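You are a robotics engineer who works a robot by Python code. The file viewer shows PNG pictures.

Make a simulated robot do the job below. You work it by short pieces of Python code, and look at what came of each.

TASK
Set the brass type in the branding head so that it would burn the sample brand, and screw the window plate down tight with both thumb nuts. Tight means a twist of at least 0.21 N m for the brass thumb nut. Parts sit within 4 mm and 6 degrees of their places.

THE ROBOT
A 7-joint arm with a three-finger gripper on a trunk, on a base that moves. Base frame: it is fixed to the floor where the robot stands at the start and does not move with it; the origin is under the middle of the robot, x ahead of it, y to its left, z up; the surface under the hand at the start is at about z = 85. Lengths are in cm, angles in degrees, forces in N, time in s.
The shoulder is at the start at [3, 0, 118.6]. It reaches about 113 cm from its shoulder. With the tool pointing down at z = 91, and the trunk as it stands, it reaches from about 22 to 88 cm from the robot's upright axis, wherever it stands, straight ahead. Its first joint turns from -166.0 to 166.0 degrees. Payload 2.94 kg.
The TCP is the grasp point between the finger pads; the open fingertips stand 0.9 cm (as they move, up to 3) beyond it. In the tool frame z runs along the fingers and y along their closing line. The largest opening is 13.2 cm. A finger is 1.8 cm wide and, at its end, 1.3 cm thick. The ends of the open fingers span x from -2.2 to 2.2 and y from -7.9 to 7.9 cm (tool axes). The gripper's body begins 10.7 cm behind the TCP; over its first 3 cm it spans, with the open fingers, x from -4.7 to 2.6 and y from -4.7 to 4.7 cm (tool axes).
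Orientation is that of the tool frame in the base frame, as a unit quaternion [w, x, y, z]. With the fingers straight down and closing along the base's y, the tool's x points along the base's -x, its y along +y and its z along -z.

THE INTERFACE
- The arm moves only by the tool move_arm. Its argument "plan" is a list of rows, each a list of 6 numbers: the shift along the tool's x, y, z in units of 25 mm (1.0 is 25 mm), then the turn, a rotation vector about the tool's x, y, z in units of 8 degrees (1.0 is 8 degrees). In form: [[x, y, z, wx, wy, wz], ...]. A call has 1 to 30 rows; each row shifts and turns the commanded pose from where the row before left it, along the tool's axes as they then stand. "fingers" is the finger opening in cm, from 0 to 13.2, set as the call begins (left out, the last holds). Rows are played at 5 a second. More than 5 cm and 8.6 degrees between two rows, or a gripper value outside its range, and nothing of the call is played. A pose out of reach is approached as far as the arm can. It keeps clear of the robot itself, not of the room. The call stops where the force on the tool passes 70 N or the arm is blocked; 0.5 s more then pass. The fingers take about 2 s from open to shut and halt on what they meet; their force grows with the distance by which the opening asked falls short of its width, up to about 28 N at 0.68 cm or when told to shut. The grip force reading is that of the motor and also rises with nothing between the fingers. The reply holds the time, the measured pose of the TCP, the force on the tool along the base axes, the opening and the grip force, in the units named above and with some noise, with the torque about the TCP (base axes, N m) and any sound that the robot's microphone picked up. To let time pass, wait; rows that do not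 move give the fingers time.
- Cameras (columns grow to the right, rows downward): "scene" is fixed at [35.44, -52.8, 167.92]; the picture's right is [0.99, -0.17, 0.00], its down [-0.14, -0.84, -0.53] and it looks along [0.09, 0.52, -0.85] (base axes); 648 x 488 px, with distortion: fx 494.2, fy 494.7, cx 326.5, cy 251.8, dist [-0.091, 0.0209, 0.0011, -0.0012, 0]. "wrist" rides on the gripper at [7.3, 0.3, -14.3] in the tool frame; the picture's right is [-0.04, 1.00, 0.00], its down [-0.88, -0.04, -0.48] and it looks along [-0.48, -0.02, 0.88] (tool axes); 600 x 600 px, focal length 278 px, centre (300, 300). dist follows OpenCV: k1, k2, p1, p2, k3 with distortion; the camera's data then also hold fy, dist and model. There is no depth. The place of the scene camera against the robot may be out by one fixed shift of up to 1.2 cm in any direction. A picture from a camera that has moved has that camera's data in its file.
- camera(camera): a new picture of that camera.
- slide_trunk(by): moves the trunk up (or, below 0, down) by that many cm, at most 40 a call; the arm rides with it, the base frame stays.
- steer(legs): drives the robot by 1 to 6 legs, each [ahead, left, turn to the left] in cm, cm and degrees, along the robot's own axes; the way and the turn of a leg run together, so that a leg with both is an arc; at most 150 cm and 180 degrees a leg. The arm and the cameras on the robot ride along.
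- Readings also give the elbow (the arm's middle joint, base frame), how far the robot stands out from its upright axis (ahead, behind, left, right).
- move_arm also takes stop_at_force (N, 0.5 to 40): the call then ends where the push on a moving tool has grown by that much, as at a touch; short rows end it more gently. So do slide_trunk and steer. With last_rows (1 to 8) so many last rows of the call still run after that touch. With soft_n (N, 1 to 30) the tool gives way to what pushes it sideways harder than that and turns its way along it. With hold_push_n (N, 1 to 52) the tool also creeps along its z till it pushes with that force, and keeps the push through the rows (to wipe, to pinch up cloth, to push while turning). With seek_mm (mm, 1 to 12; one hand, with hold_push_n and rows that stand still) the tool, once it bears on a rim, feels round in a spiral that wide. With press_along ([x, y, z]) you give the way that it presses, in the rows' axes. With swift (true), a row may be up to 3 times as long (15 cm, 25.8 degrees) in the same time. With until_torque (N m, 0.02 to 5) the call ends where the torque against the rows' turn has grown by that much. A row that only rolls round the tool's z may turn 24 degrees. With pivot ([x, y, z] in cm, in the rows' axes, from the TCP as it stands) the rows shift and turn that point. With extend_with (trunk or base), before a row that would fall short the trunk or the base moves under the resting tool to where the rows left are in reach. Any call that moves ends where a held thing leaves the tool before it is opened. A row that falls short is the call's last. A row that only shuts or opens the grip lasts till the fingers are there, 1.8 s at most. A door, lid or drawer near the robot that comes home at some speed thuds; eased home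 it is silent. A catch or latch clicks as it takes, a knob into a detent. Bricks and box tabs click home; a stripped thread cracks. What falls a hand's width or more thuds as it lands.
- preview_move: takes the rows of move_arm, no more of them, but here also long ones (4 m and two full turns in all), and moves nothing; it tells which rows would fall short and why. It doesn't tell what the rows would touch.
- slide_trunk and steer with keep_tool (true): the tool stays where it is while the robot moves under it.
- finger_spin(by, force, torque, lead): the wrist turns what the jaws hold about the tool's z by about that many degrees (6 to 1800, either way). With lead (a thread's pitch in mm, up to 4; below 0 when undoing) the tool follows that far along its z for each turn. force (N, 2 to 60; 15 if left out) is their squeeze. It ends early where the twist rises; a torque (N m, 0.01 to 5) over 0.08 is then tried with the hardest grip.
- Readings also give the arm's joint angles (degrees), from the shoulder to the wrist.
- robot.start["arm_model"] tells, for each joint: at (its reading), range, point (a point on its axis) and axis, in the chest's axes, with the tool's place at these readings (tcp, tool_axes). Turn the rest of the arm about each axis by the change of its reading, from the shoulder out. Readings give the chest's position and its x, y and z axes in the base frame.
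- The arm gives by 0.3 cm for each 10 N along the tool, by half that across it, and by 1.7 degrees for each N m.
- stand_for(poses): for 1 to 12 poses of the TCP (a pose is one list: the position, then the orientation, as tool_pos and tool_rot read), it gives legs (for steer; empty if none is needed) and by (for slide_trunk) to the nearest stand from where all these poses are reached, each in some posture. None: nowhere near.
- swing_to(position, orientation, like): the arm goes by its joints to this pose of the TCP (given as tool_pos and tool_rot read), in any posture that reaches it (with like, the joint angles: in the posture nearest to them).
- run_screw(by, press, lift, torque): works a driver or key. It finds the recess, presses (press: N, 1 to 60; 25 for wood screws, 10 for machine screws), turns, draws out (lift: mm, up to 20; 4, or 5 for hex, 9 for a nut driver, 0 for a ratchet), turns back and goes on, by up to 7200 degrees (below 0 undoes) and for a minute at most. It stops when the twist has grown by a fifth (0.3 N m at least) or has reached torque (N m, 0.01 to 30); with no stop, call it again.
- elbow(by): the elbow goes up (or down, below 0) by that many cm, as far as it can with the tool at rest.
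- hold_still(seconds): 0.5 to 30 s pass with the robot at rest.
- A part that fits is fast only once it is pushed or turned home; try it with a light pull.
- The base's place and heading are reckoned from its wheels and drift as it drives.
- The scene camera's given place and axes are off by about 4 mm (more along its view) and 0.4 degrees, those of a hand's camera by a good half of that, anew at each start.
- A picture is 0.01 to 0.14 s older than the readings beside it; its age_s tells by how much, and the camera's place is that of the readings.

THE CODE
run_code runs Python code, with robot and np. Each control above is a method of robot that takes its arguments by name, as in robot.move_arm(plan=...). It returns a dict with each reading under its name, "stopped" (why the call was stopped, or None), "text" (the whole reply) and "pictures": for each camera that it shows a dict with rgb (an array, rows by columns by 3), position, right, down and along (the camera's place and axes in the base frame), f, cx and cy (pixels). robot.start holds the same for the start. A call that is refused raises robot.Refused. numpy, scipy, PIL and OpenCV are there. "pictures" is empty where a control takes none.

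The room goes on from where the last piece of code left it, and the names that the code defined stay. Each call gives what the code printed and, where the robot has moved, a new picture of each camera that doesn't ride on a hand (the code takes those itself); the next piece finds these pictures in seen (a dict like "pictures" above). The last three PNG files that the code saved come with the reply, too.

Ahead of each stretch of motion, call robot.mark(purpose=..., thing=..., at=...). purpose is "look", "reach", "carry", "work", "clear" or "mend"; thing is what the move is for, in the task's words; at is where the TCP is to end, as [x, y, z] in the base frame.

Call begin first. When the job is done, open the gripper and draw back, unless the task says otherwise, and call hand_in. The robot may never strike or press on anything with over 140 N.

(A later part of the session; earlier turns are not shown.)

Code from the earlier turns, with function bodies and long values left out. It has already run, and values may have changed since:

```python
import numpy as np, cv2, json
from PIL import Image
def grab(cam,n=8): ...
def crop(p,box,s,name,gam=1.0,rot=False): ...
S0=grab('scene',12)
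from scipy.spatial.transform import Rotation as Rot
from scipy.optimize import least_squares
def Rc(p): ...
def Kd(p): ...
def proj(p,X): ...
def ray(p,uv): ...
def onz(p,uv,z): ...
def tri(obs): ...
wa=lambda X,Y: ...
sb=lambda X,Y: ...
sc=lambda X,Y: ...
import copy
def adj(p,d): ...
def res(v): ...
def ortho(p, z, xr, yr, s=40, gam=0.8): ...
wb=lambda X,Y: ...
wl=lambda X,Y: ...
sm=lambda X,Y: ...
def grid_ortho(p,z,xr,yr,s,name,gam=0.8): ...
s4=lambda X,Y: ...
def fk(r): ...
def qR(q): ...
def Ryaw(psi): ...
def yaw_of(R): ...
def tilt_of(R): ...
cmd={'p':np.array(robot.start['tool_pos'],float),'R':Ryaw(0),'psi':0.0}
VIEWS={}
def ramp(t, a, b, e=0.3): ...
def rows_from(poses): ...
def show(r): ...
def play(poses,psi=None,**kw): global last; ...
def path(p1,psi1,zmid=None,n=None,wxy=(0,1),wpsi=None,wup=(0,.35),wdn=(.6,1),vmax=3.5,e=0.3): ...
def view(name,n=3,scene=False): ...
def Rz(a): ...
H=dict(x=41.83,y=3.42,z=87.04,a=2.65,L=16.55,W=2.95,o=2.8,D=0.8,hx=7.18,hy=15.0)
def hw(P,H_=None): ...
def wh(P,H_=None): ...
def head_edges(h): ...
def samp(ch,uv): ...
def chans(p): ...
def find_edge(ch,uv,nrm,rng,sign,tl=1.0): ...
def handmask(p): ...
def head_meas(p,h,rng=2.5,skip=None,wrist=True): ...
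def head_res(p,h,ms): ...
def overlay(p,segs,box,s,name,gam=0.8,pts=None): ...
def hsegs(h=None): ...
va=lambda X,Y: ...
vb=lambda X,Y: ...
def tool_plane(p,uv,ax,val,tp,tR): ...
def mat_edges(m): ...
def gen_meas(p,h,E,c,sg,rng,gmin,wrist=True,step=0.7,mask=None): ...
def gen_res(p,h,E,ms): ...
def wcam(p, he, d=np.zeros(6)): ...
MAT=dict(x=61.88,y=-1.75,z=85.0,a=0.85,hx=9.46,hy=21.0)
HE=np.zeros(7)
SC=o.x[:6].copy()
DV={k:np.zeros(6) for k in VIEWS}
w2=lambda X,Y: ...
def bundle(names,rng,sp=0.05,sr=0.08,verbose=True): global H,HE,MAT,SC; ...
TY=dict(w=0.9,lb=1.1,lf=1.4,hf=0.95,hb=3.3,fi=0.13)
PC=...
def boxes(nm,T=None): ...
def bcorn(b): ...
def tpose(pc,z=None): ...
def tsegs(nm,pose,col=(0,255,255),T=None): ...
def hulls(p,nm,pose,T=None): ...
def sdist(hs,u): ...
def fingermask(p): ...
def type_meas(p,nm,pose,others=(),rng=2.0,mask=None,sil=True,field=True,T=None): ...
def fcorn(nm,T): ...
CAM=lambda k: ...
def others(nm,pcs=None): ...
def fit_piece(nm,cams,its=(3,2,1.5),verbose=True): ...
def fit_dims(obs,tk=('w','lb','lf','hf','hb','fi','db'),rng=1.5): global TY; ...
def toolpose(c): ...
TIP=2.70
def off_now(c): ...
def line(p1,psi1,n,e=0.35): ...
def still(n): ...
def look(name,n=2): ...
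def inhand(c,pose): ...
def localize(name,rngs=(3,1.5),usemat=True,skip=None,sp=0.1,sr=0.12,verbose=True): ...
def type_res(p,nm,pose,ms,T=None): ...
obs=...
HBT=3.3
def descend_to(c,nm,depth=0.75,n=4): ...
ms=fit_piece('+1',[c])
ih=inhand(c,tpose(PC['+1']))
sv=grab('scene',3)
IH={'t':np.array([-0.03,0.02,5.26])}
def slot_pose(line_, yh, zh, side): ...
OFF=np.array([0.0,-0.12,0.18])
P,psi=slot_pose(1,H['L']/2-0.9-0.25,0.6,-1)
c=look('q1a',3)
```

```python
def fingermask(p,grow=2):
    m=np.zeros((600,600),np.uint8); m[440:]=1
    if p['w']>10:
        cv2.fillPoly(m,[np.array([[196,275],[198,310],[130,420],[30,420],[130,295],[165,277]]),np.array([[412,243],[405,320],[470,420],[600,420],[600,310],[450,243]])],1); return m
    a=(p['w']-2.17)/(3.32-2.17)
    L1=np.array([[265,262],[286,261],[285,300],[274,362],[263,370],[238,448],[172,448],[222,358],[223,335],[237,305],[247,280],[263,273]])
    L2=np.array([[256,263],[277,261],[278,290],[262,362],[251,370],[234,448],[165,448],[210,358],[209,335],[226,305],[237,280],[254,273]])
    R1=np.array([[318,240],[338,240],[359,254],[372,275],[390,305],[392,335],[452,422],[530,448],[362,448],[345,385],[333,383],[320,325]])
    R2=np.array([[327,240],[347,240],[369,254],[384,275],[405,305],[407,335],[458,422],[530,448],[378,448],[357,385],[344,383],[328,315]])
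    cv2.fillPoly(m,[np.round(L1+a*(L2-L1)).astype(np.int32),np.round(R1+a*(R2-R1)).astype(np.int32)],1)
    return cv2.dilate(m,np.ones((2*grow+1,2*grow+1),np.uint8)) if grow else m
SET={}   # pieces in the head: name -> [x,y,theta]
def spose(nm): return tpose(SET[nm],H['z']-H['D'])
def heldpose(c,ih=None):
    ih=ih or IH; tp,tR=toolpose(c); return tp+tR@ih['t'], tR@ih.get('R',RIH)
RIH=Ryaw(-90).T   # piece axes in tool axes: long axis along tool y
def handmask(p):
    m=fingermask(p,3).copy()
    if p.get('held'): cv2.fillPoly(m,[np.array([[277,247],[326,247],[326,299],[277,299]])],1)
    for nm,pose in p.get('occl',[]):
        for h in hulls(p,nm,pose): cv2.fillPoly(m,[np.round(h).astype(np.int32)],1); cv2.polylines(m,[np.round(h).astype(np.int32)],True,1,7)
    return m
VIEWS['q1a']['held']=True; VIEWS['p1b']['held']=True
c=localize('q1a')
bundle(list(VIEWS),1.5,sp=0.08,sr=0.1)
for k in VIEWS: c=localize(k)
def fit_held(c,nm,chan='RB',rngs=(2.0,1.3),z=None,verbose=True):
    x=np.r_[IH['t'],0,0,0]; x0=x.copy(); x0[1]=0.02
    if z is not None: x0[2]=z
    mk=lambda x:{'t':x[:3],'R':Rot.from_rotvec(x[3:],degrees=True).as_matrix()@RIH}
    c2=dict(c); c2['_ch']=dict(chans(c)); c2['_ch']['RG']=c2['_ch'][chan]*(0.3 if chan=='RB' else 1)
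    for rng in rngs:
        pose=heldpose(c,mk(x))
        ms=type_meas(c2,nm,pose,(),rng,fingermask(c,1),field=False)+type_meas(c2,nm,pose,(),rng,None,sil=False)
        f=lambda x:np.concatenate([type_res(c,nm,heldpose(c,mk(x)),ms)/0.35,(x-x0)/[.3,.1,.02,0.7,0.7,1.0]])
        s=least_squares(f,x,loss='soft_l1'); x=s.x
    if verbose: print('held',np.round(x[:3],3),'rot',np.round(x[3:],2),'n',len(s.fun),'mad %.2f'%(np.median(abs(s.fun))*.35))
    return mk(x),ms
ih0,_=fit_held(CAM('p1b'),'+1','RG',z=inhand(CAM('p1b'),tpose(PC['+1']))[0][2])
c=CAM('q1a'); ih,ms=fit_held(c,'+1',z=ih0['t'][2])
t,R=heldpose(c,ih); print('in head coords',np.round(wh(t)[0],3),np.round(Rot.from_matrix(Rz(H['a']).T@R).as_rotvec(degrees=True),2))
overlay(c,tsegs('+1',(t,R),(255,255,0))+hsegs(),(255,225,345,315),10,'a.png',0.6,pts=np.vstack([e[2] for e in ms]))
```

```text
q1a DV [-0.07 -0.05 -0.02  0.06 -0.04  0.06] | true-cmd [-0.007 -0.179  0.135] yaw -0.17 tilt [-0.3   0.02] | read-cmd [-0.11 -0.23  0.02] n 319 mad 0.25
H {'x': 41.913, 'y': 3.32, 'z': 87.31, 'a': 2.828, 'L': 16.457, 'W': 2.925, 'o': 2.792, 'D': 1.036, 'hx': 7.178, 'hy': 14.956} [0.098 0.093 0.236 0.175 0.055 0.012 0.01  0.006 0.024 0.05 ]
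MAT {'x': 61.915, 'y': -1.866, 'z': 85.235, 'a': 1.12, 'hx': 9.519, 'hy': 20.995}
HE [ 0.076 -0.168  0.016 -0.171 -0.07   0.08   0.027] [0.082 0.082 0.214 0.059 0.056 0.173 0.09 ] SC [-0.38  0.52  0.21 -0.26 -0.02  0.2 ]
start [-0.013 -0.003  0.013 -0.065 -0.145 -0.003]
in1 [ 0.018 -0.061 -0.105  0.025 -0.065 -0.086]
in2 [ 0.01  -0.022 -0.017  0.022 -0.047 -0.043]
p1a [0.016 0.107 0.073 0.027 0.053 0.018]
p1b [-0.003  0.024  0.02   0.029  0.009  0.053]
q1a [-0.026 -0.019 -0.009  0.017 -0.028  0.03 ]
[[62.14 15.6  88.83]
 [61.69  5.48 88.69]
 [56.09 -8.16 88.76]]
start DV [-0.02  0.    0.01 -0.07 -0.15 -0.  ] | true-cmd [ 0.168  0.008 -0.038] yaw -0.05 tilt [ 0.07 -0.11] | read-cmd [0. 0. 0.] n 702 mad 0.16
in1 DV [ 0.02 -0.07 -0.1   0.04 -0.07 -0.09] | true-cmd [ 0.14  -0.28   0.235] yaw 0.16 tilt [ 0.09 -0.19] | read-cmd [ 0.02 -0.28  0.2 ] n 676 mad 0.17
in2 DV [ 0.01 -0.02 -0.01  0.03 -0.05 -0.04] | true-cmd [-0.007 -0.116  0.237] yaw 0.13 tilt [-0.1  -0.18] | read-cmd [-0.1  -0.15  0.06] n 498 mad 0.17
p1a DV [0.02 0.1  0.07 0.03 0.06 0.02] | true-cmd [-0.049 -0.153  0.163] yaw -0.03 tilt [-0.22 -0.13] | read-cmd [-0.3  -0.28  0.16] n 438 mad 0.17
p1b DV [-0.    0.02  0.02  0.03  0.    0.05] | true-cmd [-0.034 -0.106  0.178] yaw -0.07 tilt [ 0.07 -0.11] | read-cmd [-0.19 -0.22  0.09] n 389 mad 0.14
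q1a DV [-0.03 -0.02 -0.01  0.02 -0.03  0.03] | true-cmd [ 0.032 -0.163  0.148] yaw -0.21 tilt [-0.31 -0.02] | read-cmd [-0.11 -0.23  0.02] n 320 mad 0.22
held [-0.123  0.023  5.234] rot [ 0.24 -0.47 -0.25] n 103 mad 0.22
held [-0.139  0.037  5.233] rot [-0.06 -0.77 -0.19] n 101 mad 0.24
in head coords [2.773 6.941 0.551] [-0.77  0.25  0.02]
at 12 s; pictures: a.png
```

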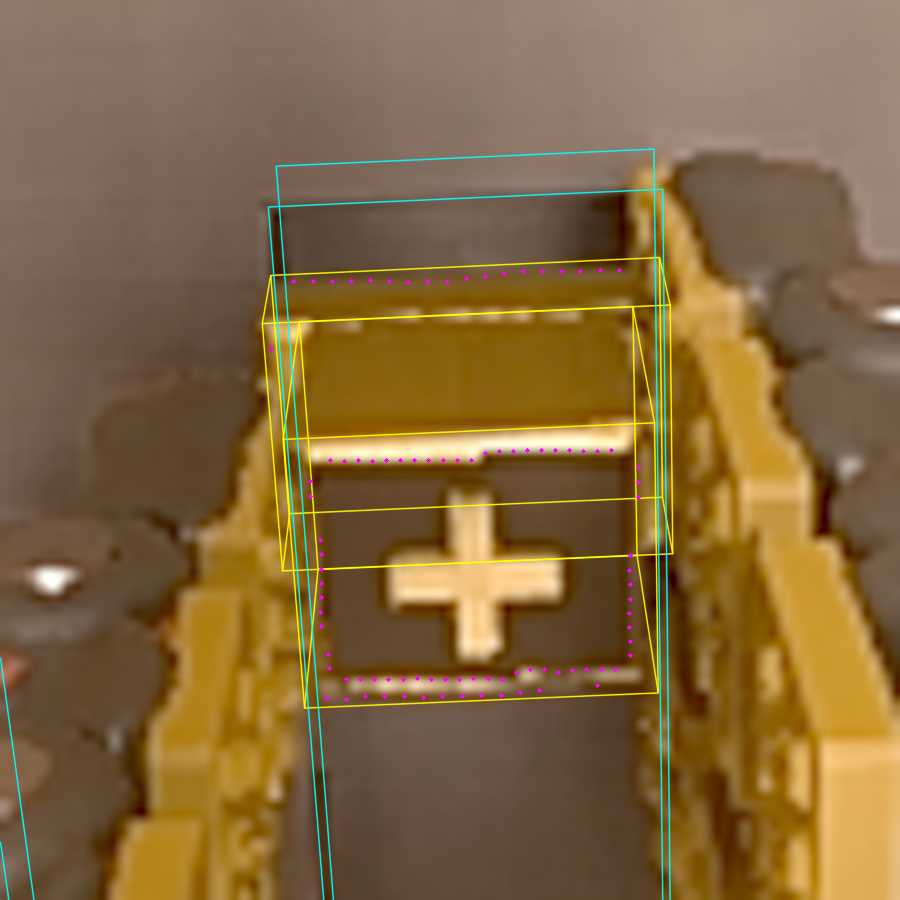

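```python
def hvec(v): return Rz(H['a'])@np.array(v,float)
def rel(steps,dpsi=0):
    # steps: cumulative shifts in head axes from the commanded pose
    return [(cmd['p']+hvec(s),Ryaw(cmd['psi']+dpsi)) for s in steps]
robot.mark(purpose='carry',thing='brass type +',at=[44.3,10.9,91.4])
p0=cmd['p'].copy()
steps=[[.02,.05,-.2],[.02,.08,-.5],[.02,.1,-.8],[.02,.16,-1.0],[.02,.24,-1.15],[.02,.3,-1.25]]+[[.02,.3,-1.25-.07*i] for i in range(1,10)]
r=play(rel(steps),stop_at_force=3.0)
print(r['text'])
VIEWS_last=view('q1b',3); VIEWS['q1b']['held']=True; chans(VIEWS['q1b']); c=localize('q1b')
ih,ms=fit_held(c,'+1',z=ih0['t'][2])
t,R=heldpose(c,ih); print('in head coords',np.round(wh(t)[0],3),np.round(Rot.from_matrix(Rz(H['a']).T@R).as_rotvec(degrees=True),2))
overlay(c,hsegs(),(255,225,345,315),10,'a.png',0.6)
```

```text
t 15.3 pos [44.21, 10.77, 91.33] err [-0.09 -0.22  0.26] yaw -87.25 tilt [-0.16 -0.  ] F [0.5, -0.7, 0.6] T [-0.05, -0.04, 0.02] w 2.17 gf 11.0 stop None
    ["joints allow a turn about the tool's z of: [70.0, -270.0]"]
time_s: 15.3
tool_pos: [44.21, 10.77, 91.33]
tool_rot: [-0.001, 0.69, 0.724, -0.001]
contact_force: [0.5, -0.7, 0.6]
ft_torque: [-0.05, -0.04, 0.02]
gripper_width: 2.17
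gripper_force: 11.0
joint angles: [-14.5, 6.5, 37.6, 110.9, 0.1, 24.9, 101.8]
elbow: [23.38, 5.2, 154.04]
joints allow a turn about the tool's z of: [70.0, -270.0]
trunk travel left (down, up): [-25.0, 29.0]
robot x, y, heading: [0.23, -0.23, -0.1]
stands out: [50.3, 27.0, 27.6, 27.0]
chest position: [0.42, 0.28, 118.59]
chest axes: [[1.0, 0.0, -0.0036], [0.0, 1.0, -0.0017], [0.0036, 0.0017, 1.0]]
q1b DV [-0.01 -0.02 -0.12  0.11  0.01 -0.05] | true-cmd [ 0.065 -0.159  0.288] yaw -0.20 tilt [-0.22 -0.04] | read-cmd [-0.09 -0.22  0.26] n 264 mad 0.24
held [-1.69e-01 -5.00e-03  5.23e+00] rot [ 0.58 -1.3   0.1 ] n 84 mad 0.25
in head coords [ 2.792  7.21  -1.186] [-1.33  0.8  -0.26]
at 15 s; pictures: scene, a.png
```

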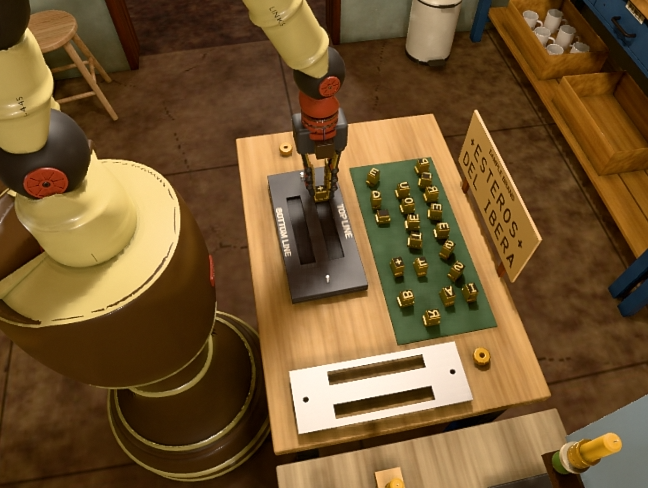

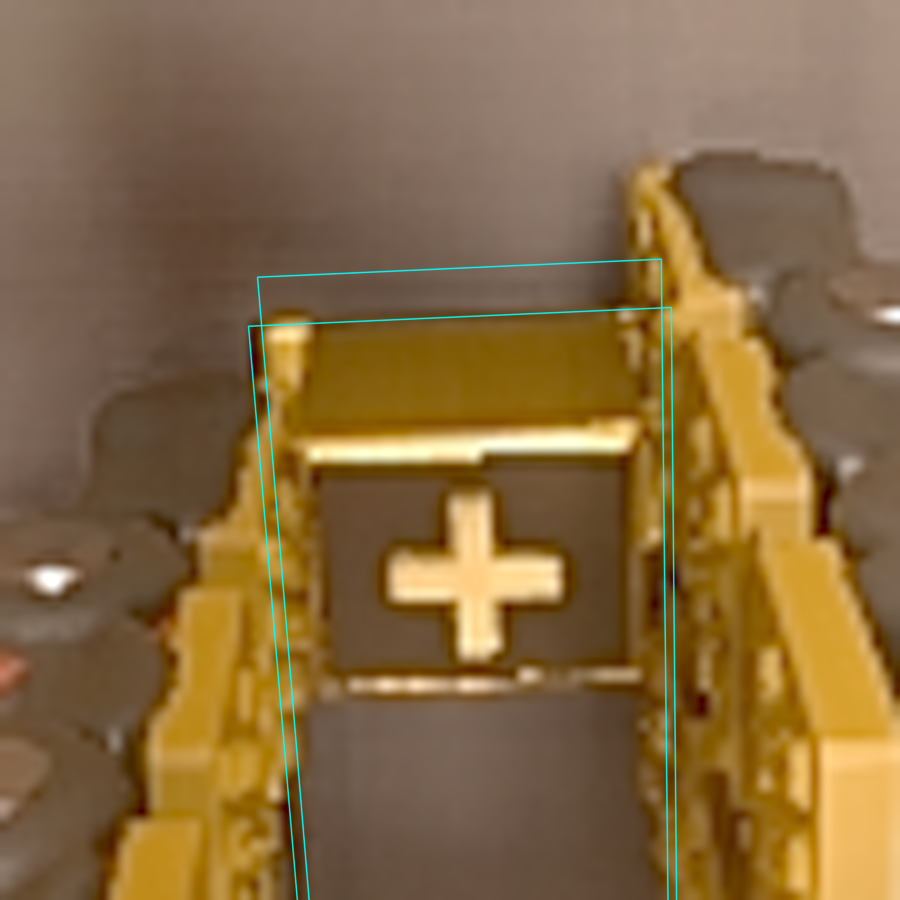

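```python
robot.mark(purpose='clear',thing='brass type +',at=list(map(float,cmd['p']+[0,0,3])))
play(still(1),fingers=3.2)
c=look('q1c',3); VIEWS['q1c']['held']=True; c=localize('q1c')
a=VIEWS['q1b']['rgb']; b=VIEWS['q1c']['rgb']
def shift(a,b,box):
    x0,y0,x1,y1=box; A=a[y0:y1,x0:x1].mean(2).astype(np.float32); B=b[y0-6:y1+6,x0-6:x1+6].mean(2).astype(np.float32)
    M=np.array([[1,0,6],[0,1,6]],np.float32); cc,M=cv2.findTransformECC(A,B,M,cv2.MOTION_TRANSLATION,(3,100,1e-5),None,1); return np.round(M[:,2]-6,2),round(cc,3)
print('letter',shift(a,b,(290,272,315,293)),'stud',shift(a,b,(235,170,275,210)),'vs hover',shift(VIEWS['q1a']['rgb'],a,(290,272,315,293)),shift(VIEWS['p1b']['rgb'],a,(290,272,315,293)))
SET['+1']=list(hw([H['o'],H['L']/2-0.9,0])[0][:2])+[H['a']]
overlay(c,hsegs()+tsegs('+1',spose('+1'),(255,255,0)),(255,225,345,315),10,'a.png',0.6)
```

```text
t 16.3 pos [44.22, 10.7, 91.24] err [-0.08 -0.29  0.17] yaw -87.25 tilt [-0.24 -0.09] F [0.3, 0.3, -0.3] T [-0.02, -0.02, 0.01] w 3.14 gf 0.1 stop None
    ['mean force: [-0.01, 0.16, 0.66]', "joints allow a turn about the tool's z of: [70.0, -270.0]"]
q1c cam-cmd [-0.025 -0.229  0.364] yaw -0.20 tilt [-0.23 -0.08]
q1c DV [ 0.08  0.02 -0.14  0.02  0.07 -0.  ] | true-cmd [ 0.036 -0.204  0.222] yaw -0.21 tilt [-0.3  -0.07] | read-cmd [-0.08 -0.29  0.17] n 286 mad 0.27
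letter (array([0.26, 0.52], dtype=float32), 0.973) stud (array([ 0.2 , -0.67], dtype=float32), 0.965) vs hover (array([ 0.02, -0.02], dtype=float32), 0.998) (array([0.06, 0.02], dtype=float32), 0.992)
at 16 s; pictures: scene, a.png
```

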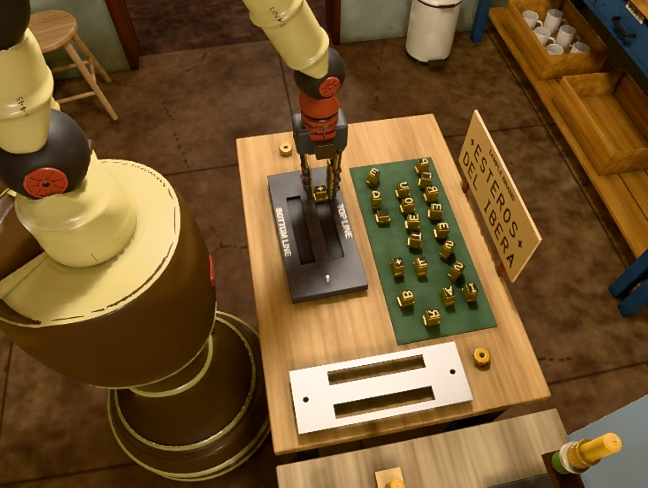

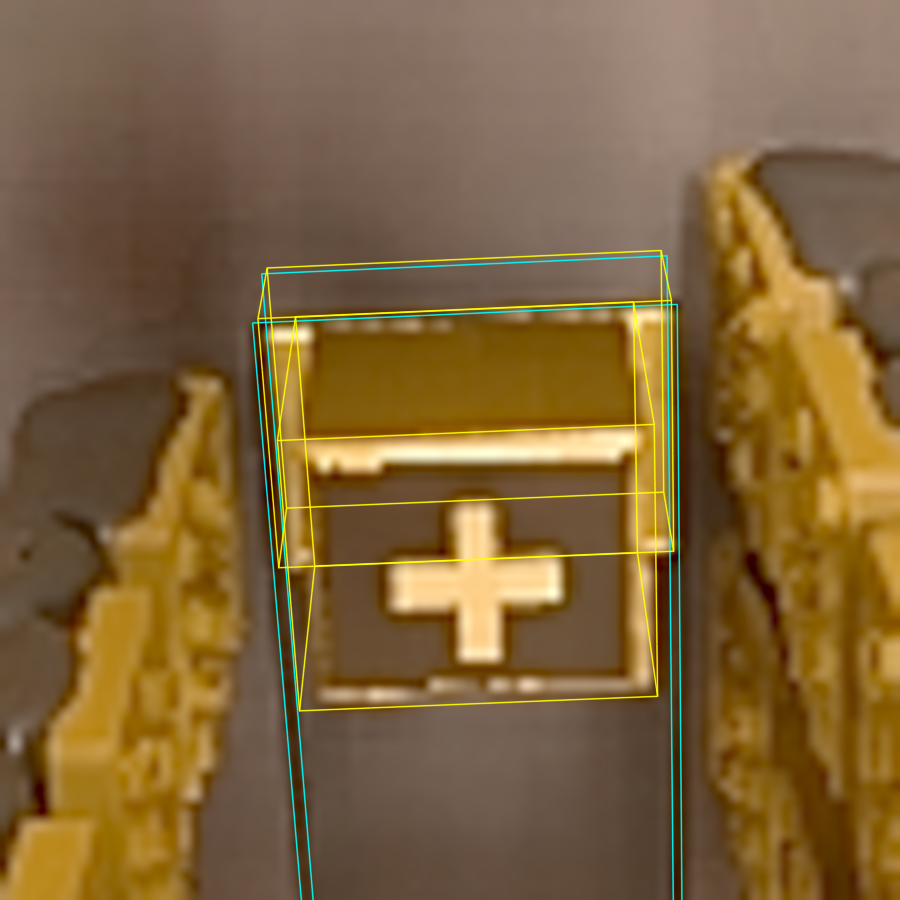

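```python
ZM=MAT['z']+0.15
def tpose(pc,z=None): return (np.array([pc[0],pc[1],ZM if z is None else z]),Rz(pc[2]))
TY.update(hb=3.15,hf=1.0,r=0.12,w=0.91,lb=1.12,lf=1.39,fi=0.14)
PC0=copy.deepcopy(PC); PC.pop('+1')
obs=[(n,k) for n in('E4','D','_','U','O','P','E1','E3','T','+2','B','E2') for k in('start','in1','in2','p1a','q1a','q1c')]
for i in range(2): fit_dims(obs,tk=('w','lb','lf','hb','fi','db','r'))
cams=[CAM(k) for k in('start','in1','in2','p1a','q1a','q1c')]+[adj(S0,SC)]
for nm in PC: fit_piece(nm,cams,its=(2,1.5))
c=CAM('q1c')
overlay(c,[s for nm in('E4','D','_','U') for s in tsegs(nm,tpose(PC[nm]))],(405,175,565,355),7,'a.png')
```

```text
{'w': 0.94, 'lb': 1.147, 'lf': 1.426, 'hf': 1.0, 'hb': 3.159, 'fi': 0.155, 'db': -0.778, 'r': 0.196} [0.002 0.002 0.003 0.003 0.002 0.007 0.006] mad 0.19518283212374213
{'w': 0.94, 'lb': 1.148, 'lf': 1.428, 'hf': 1.0, 'hb': 3.166, 'fi': 0.153, 'db': -0.786, 'r': 0.19} [0.002 0.002 0.003 0.002 0.002 0.007 0.006] mad 0.18094856469935194
P [67.6  15.33  5.37] 227 mad px 0.14
L [ 67.25  11.39 158.78] 118 mad px 0.18
R1 [67.39  7.62  2.54] 163 mad px 0.17
E1 [ 66.93   2.99 162.44] 316 mad px 0.19
E2 [ 66.93  -1.71 177.32] 264 mad px 0.16
S1 [66.72 -6.08 43.95] 208 mad px 0.19
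S2 [ 67.03 -11.01  40.34] 101 mad px 0.28
I [ 68.28 -15.71  97.24] 38 mad px 0.26
A [ 63.89 -15.76 -84.09] 68 mad px 0.17
U [61.7   9.51  2.04] 425 mad px 0.16
O [61.68  5.45  2.23] 388 mad px 0.18
E3 [61.67  1.24 -6.64] 314 mad px 0.17
T [ 61.07  -3.03 -18.6 ] 340 mad px 0.15
F [ 60.59  -8.89 -86.06] 111 mad px 0.26
R2 [ 59.78 -19.54  -0.81] 117 mad px 0.22
E4 [  56.34   14.09 -133.08] 485 mad px 0.22
D [ 55.56   8.1  -92.57] 397 mad px 0.23
_ [56.13  3.85 -1.33] 409 mad px 0.22
+2 [56.14 -8.2  96.83] 163 mad px 0.20
B [ 56.12 -15.08   5.17] 126 mad px 0.26
at 16 s; pictures: a.png
```

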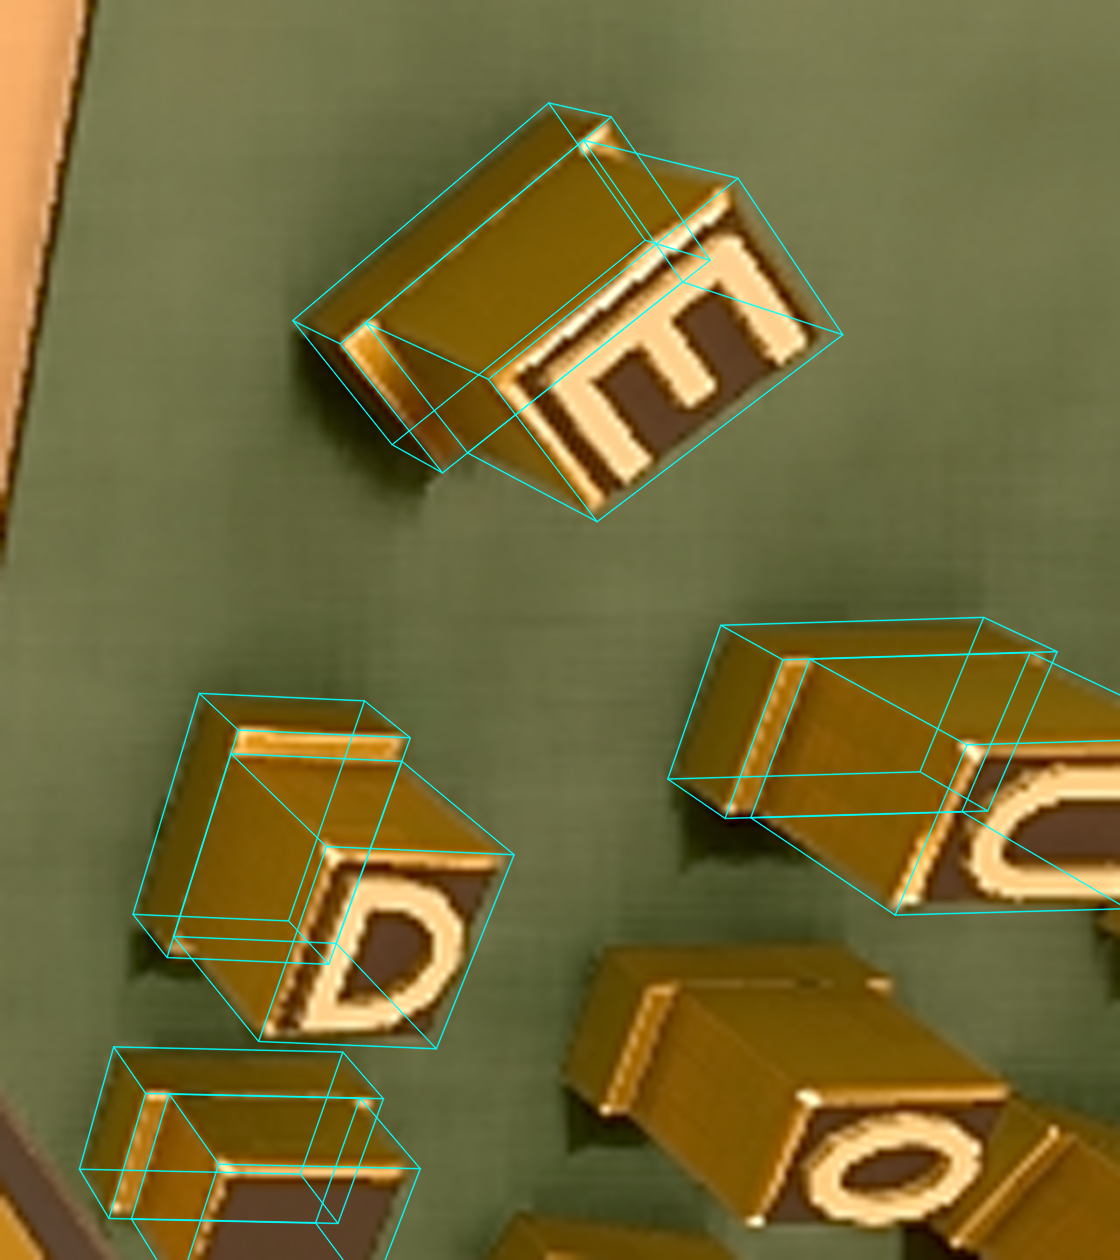

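```python
HBT=TY['hb']; IH={'t':np.array([-0.05,0.02,5.3])}
def rect(cx,cy,a,x0,x1,y0,y1): return (np.array([[x0,y0],[x1,y0],[x1,y1],[x0,y1]])@Rz(a)[:2,:2].T+[cx,cy])
def pgap(A,B):
    best=-1e9
    for P,Q in((A,B),(B,A)):
        for i in range(4):
            e=P[(i+1)%4]-P[i]; n=np.array([e[1],-e[0]])/np.linalg.norm(e)
            if (P.mean(0)-P[i])@n>0: n=-n
            best=max(best,((Q-P[i])@n).min())
    return best
def clearance(nm,psi,left,w=3.2):
    x,y,_=PC[nm]; F=[rect(x,y,psi,-.9,.9,-w/2-1.3,-w/2),rect(x,y,psi,-2.2,2.2,w/2,w/2+1.3)]
    return min([(round(min(pgap(f,rect(*PC[k],-1.1,1.1,-.9,.9)) for f in F),2),k) for k in left if k!=nm])
# name, line, slot from the +y end, hand side at the head (-1: camera on +y), pick yaw = theta + side*90
ORDER=[('S2',1,1,-1),('O',1,2,-1),('R1',1,3,-1),('E2',1,4,1),('T',1,5,1),('S1',1,6,-1),('E3',1,7,-1),('+2',1,8,1),
       ('A',-1,0,1),('R2',-1,1,1),('E1',-1,2,-1),('B',-1,3,-1),('I',-1,4,1),('_',-1,5,1),('L',-1,6,-1),('E4',-1,7,1),('D',-1,8,1)]
PC['I'][2]-=180; PC['+2'][2]-=180
wrap=lambda a:(a+180)%360-180
left=list(PC)
for nm,ln,k,sd in ORDER:
    psi=wrap(PC[nm][2]+sd*90); print(nm,round(psi),clearance(nm,psi,left)); left.remove(nm)
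def face(c,nm,pose,s=25,half=(1.05,.85),ctr=None):
    t,R=pose; z=boxes(nm)[1][3]+(0 if nm=='_' else 0.15)
    X,Y=np.meshgrid(np.arange(half[0],-half[0],-1/s),np.arange(half[1],-half[1],-1/s),indexing='ij')
    uv=proj(c,np.c_[X.ravel(),Y.ravel(),np.full(X.size,z)]@R.T+t)-0.5
    return cv2.remap(c['rgb'].astype(np.float32),uv[:,0].reshape(X.shape).astype(np.float32),uv[:,1].reshape(X.shape).astype(np.float32),cv2.INTER_CUBIC)
PANEL=[]
def panel(c,segs,pts=None,box=(255,228,345,328),s=5,gam=0.65): PANEL.append(overlay(c,segs,box,s,None,gam,pts))
def flush(name='a.png'):
    h=max(p.shape[0] for p in PANEL); Image.fromarray(np.hstack([np.pad(p,((0,h-p.shape[0]),(0,4),(0,0))) for p in PANEL])).save(name); PANEL.clear()
def occl(): return [(k,spose(k)) for k in SET]
def shot(name,held=False,n=2,loc=True):
    v=view(name,n); chans(v); v['held']=held; v['occl']=occl()
    return localize(name) if loc else CAM(name)
def approach(nm,sd):
    x,y,th=PC[nm]; psi=wrap(th+sd*90); top=ZM+boxes(nm)[1][3]
    robot.mark(purpose='reach',thing='brass type '+LET(nm),at=[float(x),float(y),float(top-0.5+TIP)])
    P=np.array([x,y,ZM+HBT+0.9+TIP])-OFF
    big=abs(psi-cmd['psi'])>100
    play(path(P,psi,zmid=max(94.8,cmd['p'][2]+2.5),wxy=(.12,.9) if big else (.17,.88),wup=(0,.25 if big else .35),wdn=(.65,1),vmax=3.6),psi=psi)
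    c=shot('a_'+nm); old=np.array(PC[nm]); ms=fit_piece(nm,[c],its=(3.5,2,1.5)); d=np.array(PC[nm])-old
    n=sum(len(e[1]) for e in ms[0]); r=type_res(c,nm,tpose(PC[nm]),ms[0]); good=int((abs(r)<0.5).sum())
    print('moved',np.round(d,2),'edge points',n,'good',good)
    panel(c,tsegs(nm,tpose(PC[nm])),np.vstack([e[2] for e in ms[0]]) if ms[0] else None)
    ok=np.hypot(*d[:2])<0.3 and abs(d[2])<4 and good>=45
    if not ok: PC[nm]=list(old)
    return c,ok
LET=lambda nm:'space' if nm=='_' else nm[0]
c,ok=approach('S2',-1); print(ok); flush()
```

```text
S2 -50 (np.float64(0.79), 'S1')
O -88 (np.float64(0.96), 'U')
R1 -87 (np.float64(0.98), 'L')
E2 -93 (np.float64(1.34), 'E1')
T 71 (np.float64(0.93), 'E3')
S1 -46 (np.float64(2.61), 'F')
E3 -97 (np.float64(0.86), 'E1')
+2 7 (np.float64(1.67), 'F')
A 6 (np.float64(1.24), 'I')
R2 89 (np.float64(1.38), 'B')
E1 72 (np.float64(2.76), 'U')
B -85 (np.float64(2.51), 'F')
I 7 (np.float64(3.94), 'F')
_ 89 (np.float64(0.95), 'D')
L 69 (np.float64(0.3), 'P')
E4 -43 (np.float64(2.13), 'D')
D -3 (np.float64(2.7), 'U')
t 20.8 pos [66.95, -11.1, 92.02] err [-0.08 -0.21  0.05] yaw -49.44 tilt [-0.1   0.05] F [-0.3, 0.4, 0.4] T [0.0, 0.02, -0.05] w 3.14 gf 0.0 stop None
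    ["joints allow a turn about the tool's z of: [130.0, -210.0]"]
a_S2 DV [-0.04  0.07 -0.04 -0.03 -0.01  0.08] | true-cmd [ 0.089 -0.053  0.179] yaw 0.17 tilt [-0.23 -0.06] | read-cmd [-0.08 -0.21  0.05] n 104 mad 0.13
S2 [ 67.06 -11.    38.69] 119 mad px 0.11
moved [ 0.03  0.01 -1.65] edge points 116 good 115
True
at 21 s; pictures: scene, a.png
```

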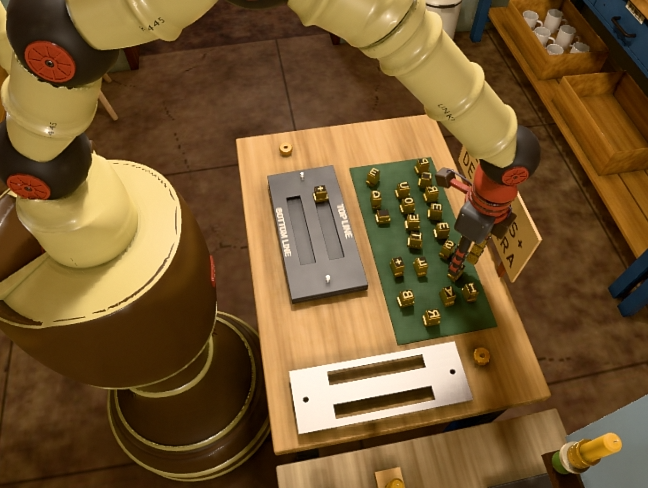

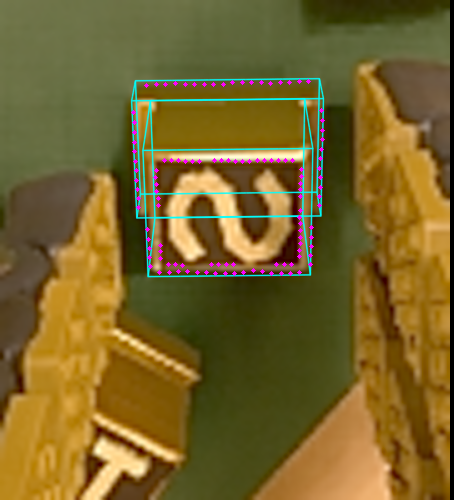

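```python
f=face(c,'S2',tpose(PC['S2']),s=150,half=(1.15,.95))
g=f[::-1,::-1]
mix=np.dstack([f[...,1],g[...,1],g[...,1]])
# card, rectified from the start view
W=CAM('start'); A=[np.array(u)/2 for u in((765,836),(265,859),(352,706),(721,688))]
M=cv2.getPerspectiveTransform(np.float32(A)-0.5,np.float32([[0,0],[900,0],[900,415],[0,415]]))
card=cv2.warpPerspective(W['rgb'].astype(np.float32),M,(900,415),flags=cv2.INTER_CUBIC)
top=np.hstack([f,g,mix]); top=np.pad(top,((0,0),(0,900-top.shape[1]),(0,0)))
Image.fromarray(np.clip(np.vstack([top,card]),0,255).astype(np.uint8)).save('a.png')
```

```text
at 21 s; pictures: a.png
```

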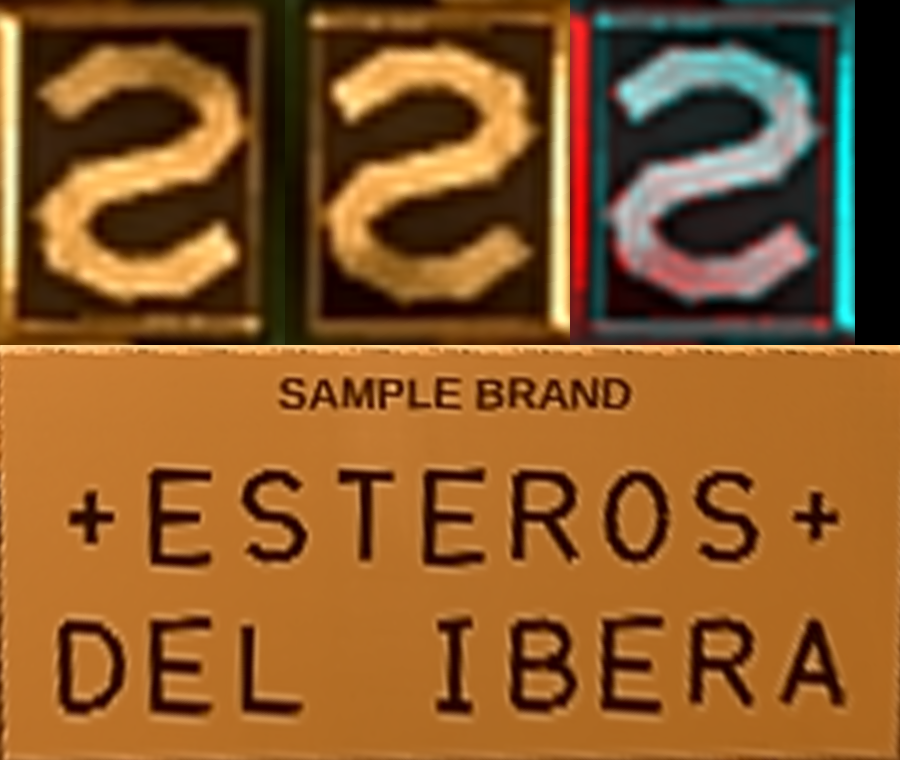

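```python
def fit_top(c,nm,pose,oth=(),rngs=(2.0,1.4,1.2),mask=None,prior=(.3,.3,3)):
    # 3-dof fit on the edges of the dark field only
    t,R=pose; x=np.zeros(3); mk=lambda x:(t+[x[0],x[1],0],Rz(x[2])@R)
    for rng in rngs:
        ms=type_meas(c,nm,mk(x),oth,rng,mask,sil=False)
        s=least_squares(lambda x:np.r_[type_res(c,nm,mk(x),ms)/0.3,x/prior],x,loss='soft_l1'); x=s.x
    sides=[sum(len(e[1]) for e in ms if e[0][2]==i) for i in range(4)]
    return mk(x),ms,sides,float(np.median(abs(s.fun))*0.3)
def pts_of(ms): return np.vstack([e[2] for e in ms]) if ms else None
def grip(c,nm,depth=0.55):
    global IH
    play(descend_to(c,nm,depth))
    r=play(still(1),fingers=1.9)
    c=shot('g_'+nm,True); tp,tR=toolpose(c)
    pose,ms,sides,mad=fit_top(c,nm,tpose(PC[nm]))
    t,R=inhand(c,pose)
    yaw=Rot.from_matrix(R@RIH.T).as_euler('zyx',degrees=True)[0]; yaw=(yaw+90)%180-90
    print('in hand',np.round(t,3),'yaw %.2f'%yaw,'sides',sides,'mad %.2f'%mad)
    IH={'t':t,'R':Rz(yaw*0.5)@RIH,'depth':TIP-(t[2]-boxes(nm)[1][3]),'nm':nm}
    panel(c,tsegs(nm,pose),pts_of(ms))
    ok=2.08<r['gripper_width']<2.3 and abs(t[0])<0.25 and abs(t[1])<0.15 and abs(yaw)<2.5
    return ok
SLOT={}  # (line,k) -> name
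SLOT[(1,0)]='+1'
def ynb(ln,k): return H['L']/2+0.9 if k==0 else wh(np.r_[SET[SLOT[(ln,k-1)]][:2],0])[0][1]
def carry(nm,ln,k,sd,gap=0.45,zh=0.5):
    yh=ynb(ln,k)-1.8-gap; P,psi=slot_pose(ln,yh,zh,sd)
    robot.mark(purpose='carry',thing='brass type '+LET(nm),at=list(map(float,slot_pose(ln,yh+gap,-0.5,sd)[0])))
    big=abs(psi-cmd['psi'])>100
    zm=90.3+IH['t'][2]
    r=play(path(P-OFFH,psi,zmid=zm,wxy=(.14,.82) if big else (.2,.78),wpsi=(.12,.88) if big else None,wup=(0,.25 if big else .33),wdn=(.72,1) if big else (.66,1),vmax=3.4),psi=psi)
    return measure(nm,ln,k,'h_'+nm)
OFFH=np.array([0.03,-0.16,0.15])
def measure(nm,ln,k,name):
    c=shot(name,True,3)
    pose,ms,sides,mad=fit_top(c,nm,heldpose(c),prior=(.1,.1,1)); slip=pose[0]-heldpose(c)[0]
    try: sh=shift(VIEWS['g_'+nm]['rgb'],c['rgb'],(290,272,315,293)) if nm!='_' else None
    except cv2.error: sh='no match'
    ph=wh(pose[0])[0]; yaw=(np.degrees(np.arctan2(pose[1][1,0],pose[1][0,0]))-H['a']+90)%180-90
    print('held at',np.round(ph,3),'yaw %.2f'%yaw,'| refit',np.round(slip[:2],3),'letter shift',sh,sides,'mad %.2f'%mad,'depth %.2f'%IH['depth'])
    pts=[pts_of(ms)]; segs=hsegs()[:16:1]
    if k>0:
        nb=SLOT[(ln,k-1)]; p2,m2,s2,mad2=fit_top(c,nb,spose(nb),[(nm,pose)],mask=fingermask(c,0))
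        print('neighbour',nb,np.round(wh(p2[0])[0][:2],3),'was',np.round(wh(spose(nb)[0])[0][:2],3),s2,'mad %.2f'%mad2); pts.append(pts_of(m2))
    segs=[s for s,kk in zip(hsegs(),head_edges(H)) if not kk.endswith('f')]
    pts=[p for p in pts if p is not None]
    panel(c,segs,np.vstack(pts) if pts else None)
    return c,(ph+wh(heldpose(c)[0])[0])/2,yaw
ok=grip(c,'S2',0.6); print(ok)
if ok: c,ph,yw=carry('S2',1,1,-1)
flush()
```

```text
shift [-0.04 -0.06 -1.5 ] turn -1.82
t 21.9 pos [67.02, -11.31, 90.36] err [ 0.04 -0.36 -0.11] yaw -51.18 tilt [-0.15 -0.05] F [-0.1, 0.4, 0.2] T [0.02, 0.02, -0.01] w 3.14 gf 0.1 stop None
    ["joints allow a turn about the tool's z of: [130.0, -210.0]"]
t 22.9 pos [66.88, -11.32, 90.57] err [-0.1  -0.37  0.1 ] yaw -51.59 tilt [-0.15 -0.05] F [0.2, -0.2, -0.7] T [-0.01, 0.0, 0.0] w 2.21 gf 11.3 stop None
    ['mean force: [0.16, 0.06, 0.02]', "joints allow a turn about the tool's z of: [130.0, -210.0]"]
g_S2 DV [ 0.05  0.1   0.05  0.03 -0.03  0.04] | true-cmd [ 0.015 -0.117  0.107] yaw -0.28 tilt [-0.26 -0.07] | read-cmd [-0.1  -0.37  0.1 ] n 98 mad 0.16
in hand [0.017 0.05  5.194] yaw -0.02 sides [20, 9, 12, 13] mad 0.12
True
t 28.3 pos [44.3, 8.52, 92.91] err [-0.07 -0.15  0.06] yaw -87.25 tilt [0.08 0.24] F [0.6, -0.3, -1.3] T [-0.01, -0.01, -0.03] w 2.21 gf 10.9 stop None
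    ["joints allow a turn about the tool's z of: [70.0, -270.0]"]
h_S2 DV [ 0.1  -0.01 -0.08 -0.06 -0.05  0.1 ] | true-cmd [ 0.067 -0.15   0.113] yaw 0.09 tilt [0.  0.2] | read-cmd [-0.07 -0.15  0.06] n 349 mad 0.17
held at [2.819 5.111 0.463] yaw -0.99 | refit [-0.013  0.005] letter shift (array([0.04, 0.18], dtype=float32), 0.823) [21, 11, 11, 14] mad 0.20 depth 0.67
neighbour +1 [2.801 7.23 ] was [2.792 7.328] [20, 10, 0, 10] mad 0.17
at 28 s; pictures: scene, a.png
```

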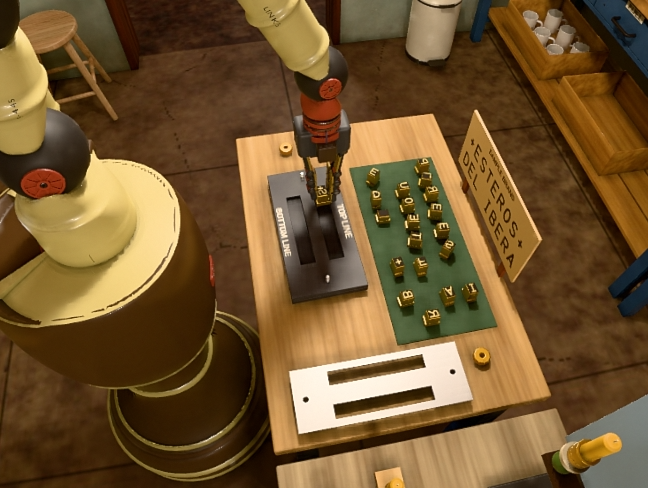

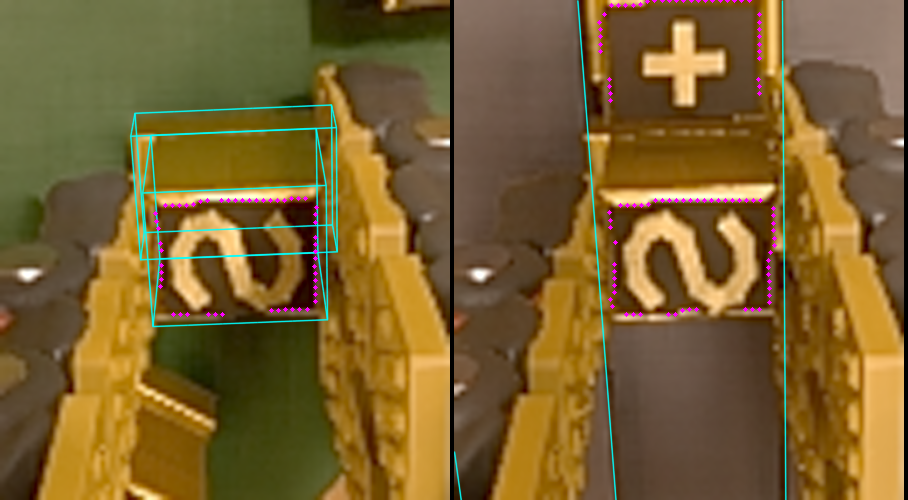

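```python
dx=H['o']-ph[0]; dy=H['L']/2-0.9-1.8-ph[1]; z0=ph[2]
steps=[[dx*.6,.02,-.15],[dx,.08,-.38],[dx,.18,-.58],[dx,.32,-.68],[dx,dy,-.72]]+[[dx,dy,-.72-.08*i] for i in range(1,12)]
pc=cmd['p'].copy()
r=play(rel(steps),stop_at_force=3.0)
print(r['text'][:200])
c,ph2,yw=measure('S2',1,1,'i_S2'); flush()
```

```text
t 30.7 pos [44.24, 8.94, 92.08] err [-0.08 -0.15  0.83] yaw -87.25 tilt [0.08 0.08] F [1.1, -0.3, -2.0] T [-0.03, -0.04, -0.01] w 2.21 gf 10.8 stop stopped in row 9: the force on the tool changed by as much as was asked; the commanded pose now lies on the row's line, as far along as the tool got
    ["joints allow a turn about the tool's z of: [70.0, -270.0]", "stopped in row 9: the force on the tool changed by as much as was asked; the commanded pose now lies on the row's line, as far along as the tool got"]
time_s: 30.7
tool_pos: [44.24, 8.94, 92.08]
tool_rot: [0.0, 0.69, 0.724, 0.001]
contact_force: [1.1, -0.3, -2.0]
ft_torque: [-0.03, -0.04, -0.01]
gripper_width: 2.21
gripper_force: 10.8
joint angles: 
i_S2 DV [ 0.07 -0.12 -0.08  0.03  0.01 -0.03] | true-cmd [ 0.027 -0.18   0.861] yaw 0.06 tilt [0.04 0.17] | read-cmd [-0.08 -0.15  0.83] n 315 mad 0.20
held at [ 2.749  5.499 -0.389] yaw -0.94 | refit [-0.011  0.005] letter shift (array([0.06, 0.18], dtype=float32), 0.824) [21, 10, 12, 14] mad 0.19 depth 0.67
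neighbour +1 [2.749 7.288] was [2.792 7.328] [21, 6, 0, 4] mad 0.14
at 31 s; pictures: scene, a.png
```

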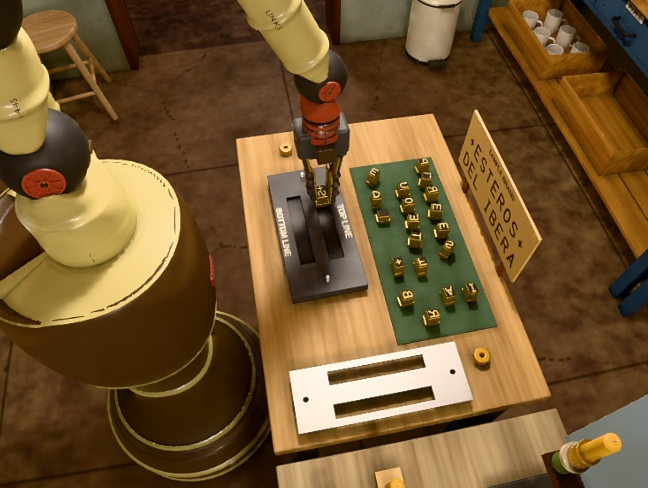

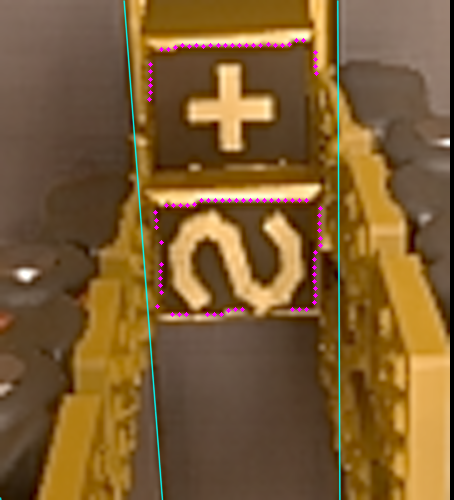

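```python
cmd['p'][2]+=0.75
def release(nm,ln,k,ph):
    robot.mark(purpose='clear',thing='brass type '+LET(nm),at=list(map(float,cmd['p']+[0,0,2.5])))
    play(still(1),fingers=3.2)
    SET[nm]=list(hw([ln*H['o'],ph[1],0])[0][:2])+[H['a']]; SLOT[(ln,k)]=nm; PC.pop(nm,None)
    c=shot('r_'+nm,False,3); return c,survey(c,ln,range(max(0,k-2),k+1))
def survey(c,ln,ks,update=True):
    pts=[]; ok=True
    for j in ks:
        n2=SLOT[(ln,j)]; oth=[(q,spose(q)) for q in SET if q!=n2 and (n2=='_' or q=='_')]
        p2,m2,s2,mad=fit_top(c,n2,spose(n2),oth,mask=fingermask(c,0)); q=wh(p2[0])[0]
        yaw=np.degrees(np.arctan2(p2[1][1,0],p2[1][0,0]))-H['a']
        print('  set',n2,'dx %.2f'%(q[0]-ln*H['o']),'y %.3f'%q[1],'off packed %.2f'%(q[1]-(H['L']/2-0.9-1.8*j)),'yaw %.1f'%yaw,s2,'mad %.2f'%mad)
        if m2: pts.append(pts_of(m2))
        good=s2[0]+s2[2]>=10 and s2[1]+s2[3]>=6 and mad<0.35
        if update and good: SET[n2]=list(p2[0][:2])+[H['a']]
        if j==ks[-1]: ok=good
    panel(c,[s for s,kk in zip(hsegs(),head_edges(H)) if not kk.endswith('f')],np.vstack(pts) if pts else None)
    return ok
c,ok=release('S2',1,1,ph2); print(ok)
c,ok=approach('O',-1); print(ok); flush()
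```

```text
t 32.1 pos [44.2, 8.96, 92.06] err [-0.12 -0.13  0.06] yaw -87.25 tilt [-0.    0.16] F [0.2, -0.7, 0.0] T [0.02, -0.02, 0.01] w 3.15 gf 0.1 stop None
    ['mean force: [0.55, -0.17, -0.19]', "joints allow a turn about the tool's z of: [70.0, -270.0]"]
r_S2 DV [ 0.07 -0.11 -0.09  0.03  0.01 -0.03] | true-cmd [-0.012 -0.158  0.079] yaw 0.05 tilt [-0.02  0.11] | read-cmd [-0.12 -0.13  0.06] n 348 mad 0.24
  set +1 dx 0.02 y 7.289 off packed -0.04 yaw -0.2 [21, 8, 13, 16] mad 0.19
  set S2 dx -0.05 y 5.489 off packed -0.04 yaw -1.0 [19, 12, 12, 12] mad 0.15
True
t 34.5 pos [61.53, 5.22, 91.94] err [-0.15 -0.35 -0.03] yaw -87.57 tilt [-0.24  0.08] F [0.1, 0.4, -0.8] T [-0.04, 0.0, 0.0] w 3.15 gf 0.0 stop None
    ["joints allow a turn about the tool's z of: [80.0, -260.0]"]
a_O DV [ 0.14  0.1   0.06 -0.08 -0.09 -0.01] | true-cmd [-0.073 -0.249  0.066] yaw 0.13 tilt [-0.28  0.09] | read-cmd [-0.15 -0.35 -0.03] n 449 mad 0.16
O [61.67  5.43  0.95] 118 mad px 0.23
moved [-0.01 -0.02 -1.28] edge points 115 good 98
True
at 35 s; pictures: scene, a.png
```

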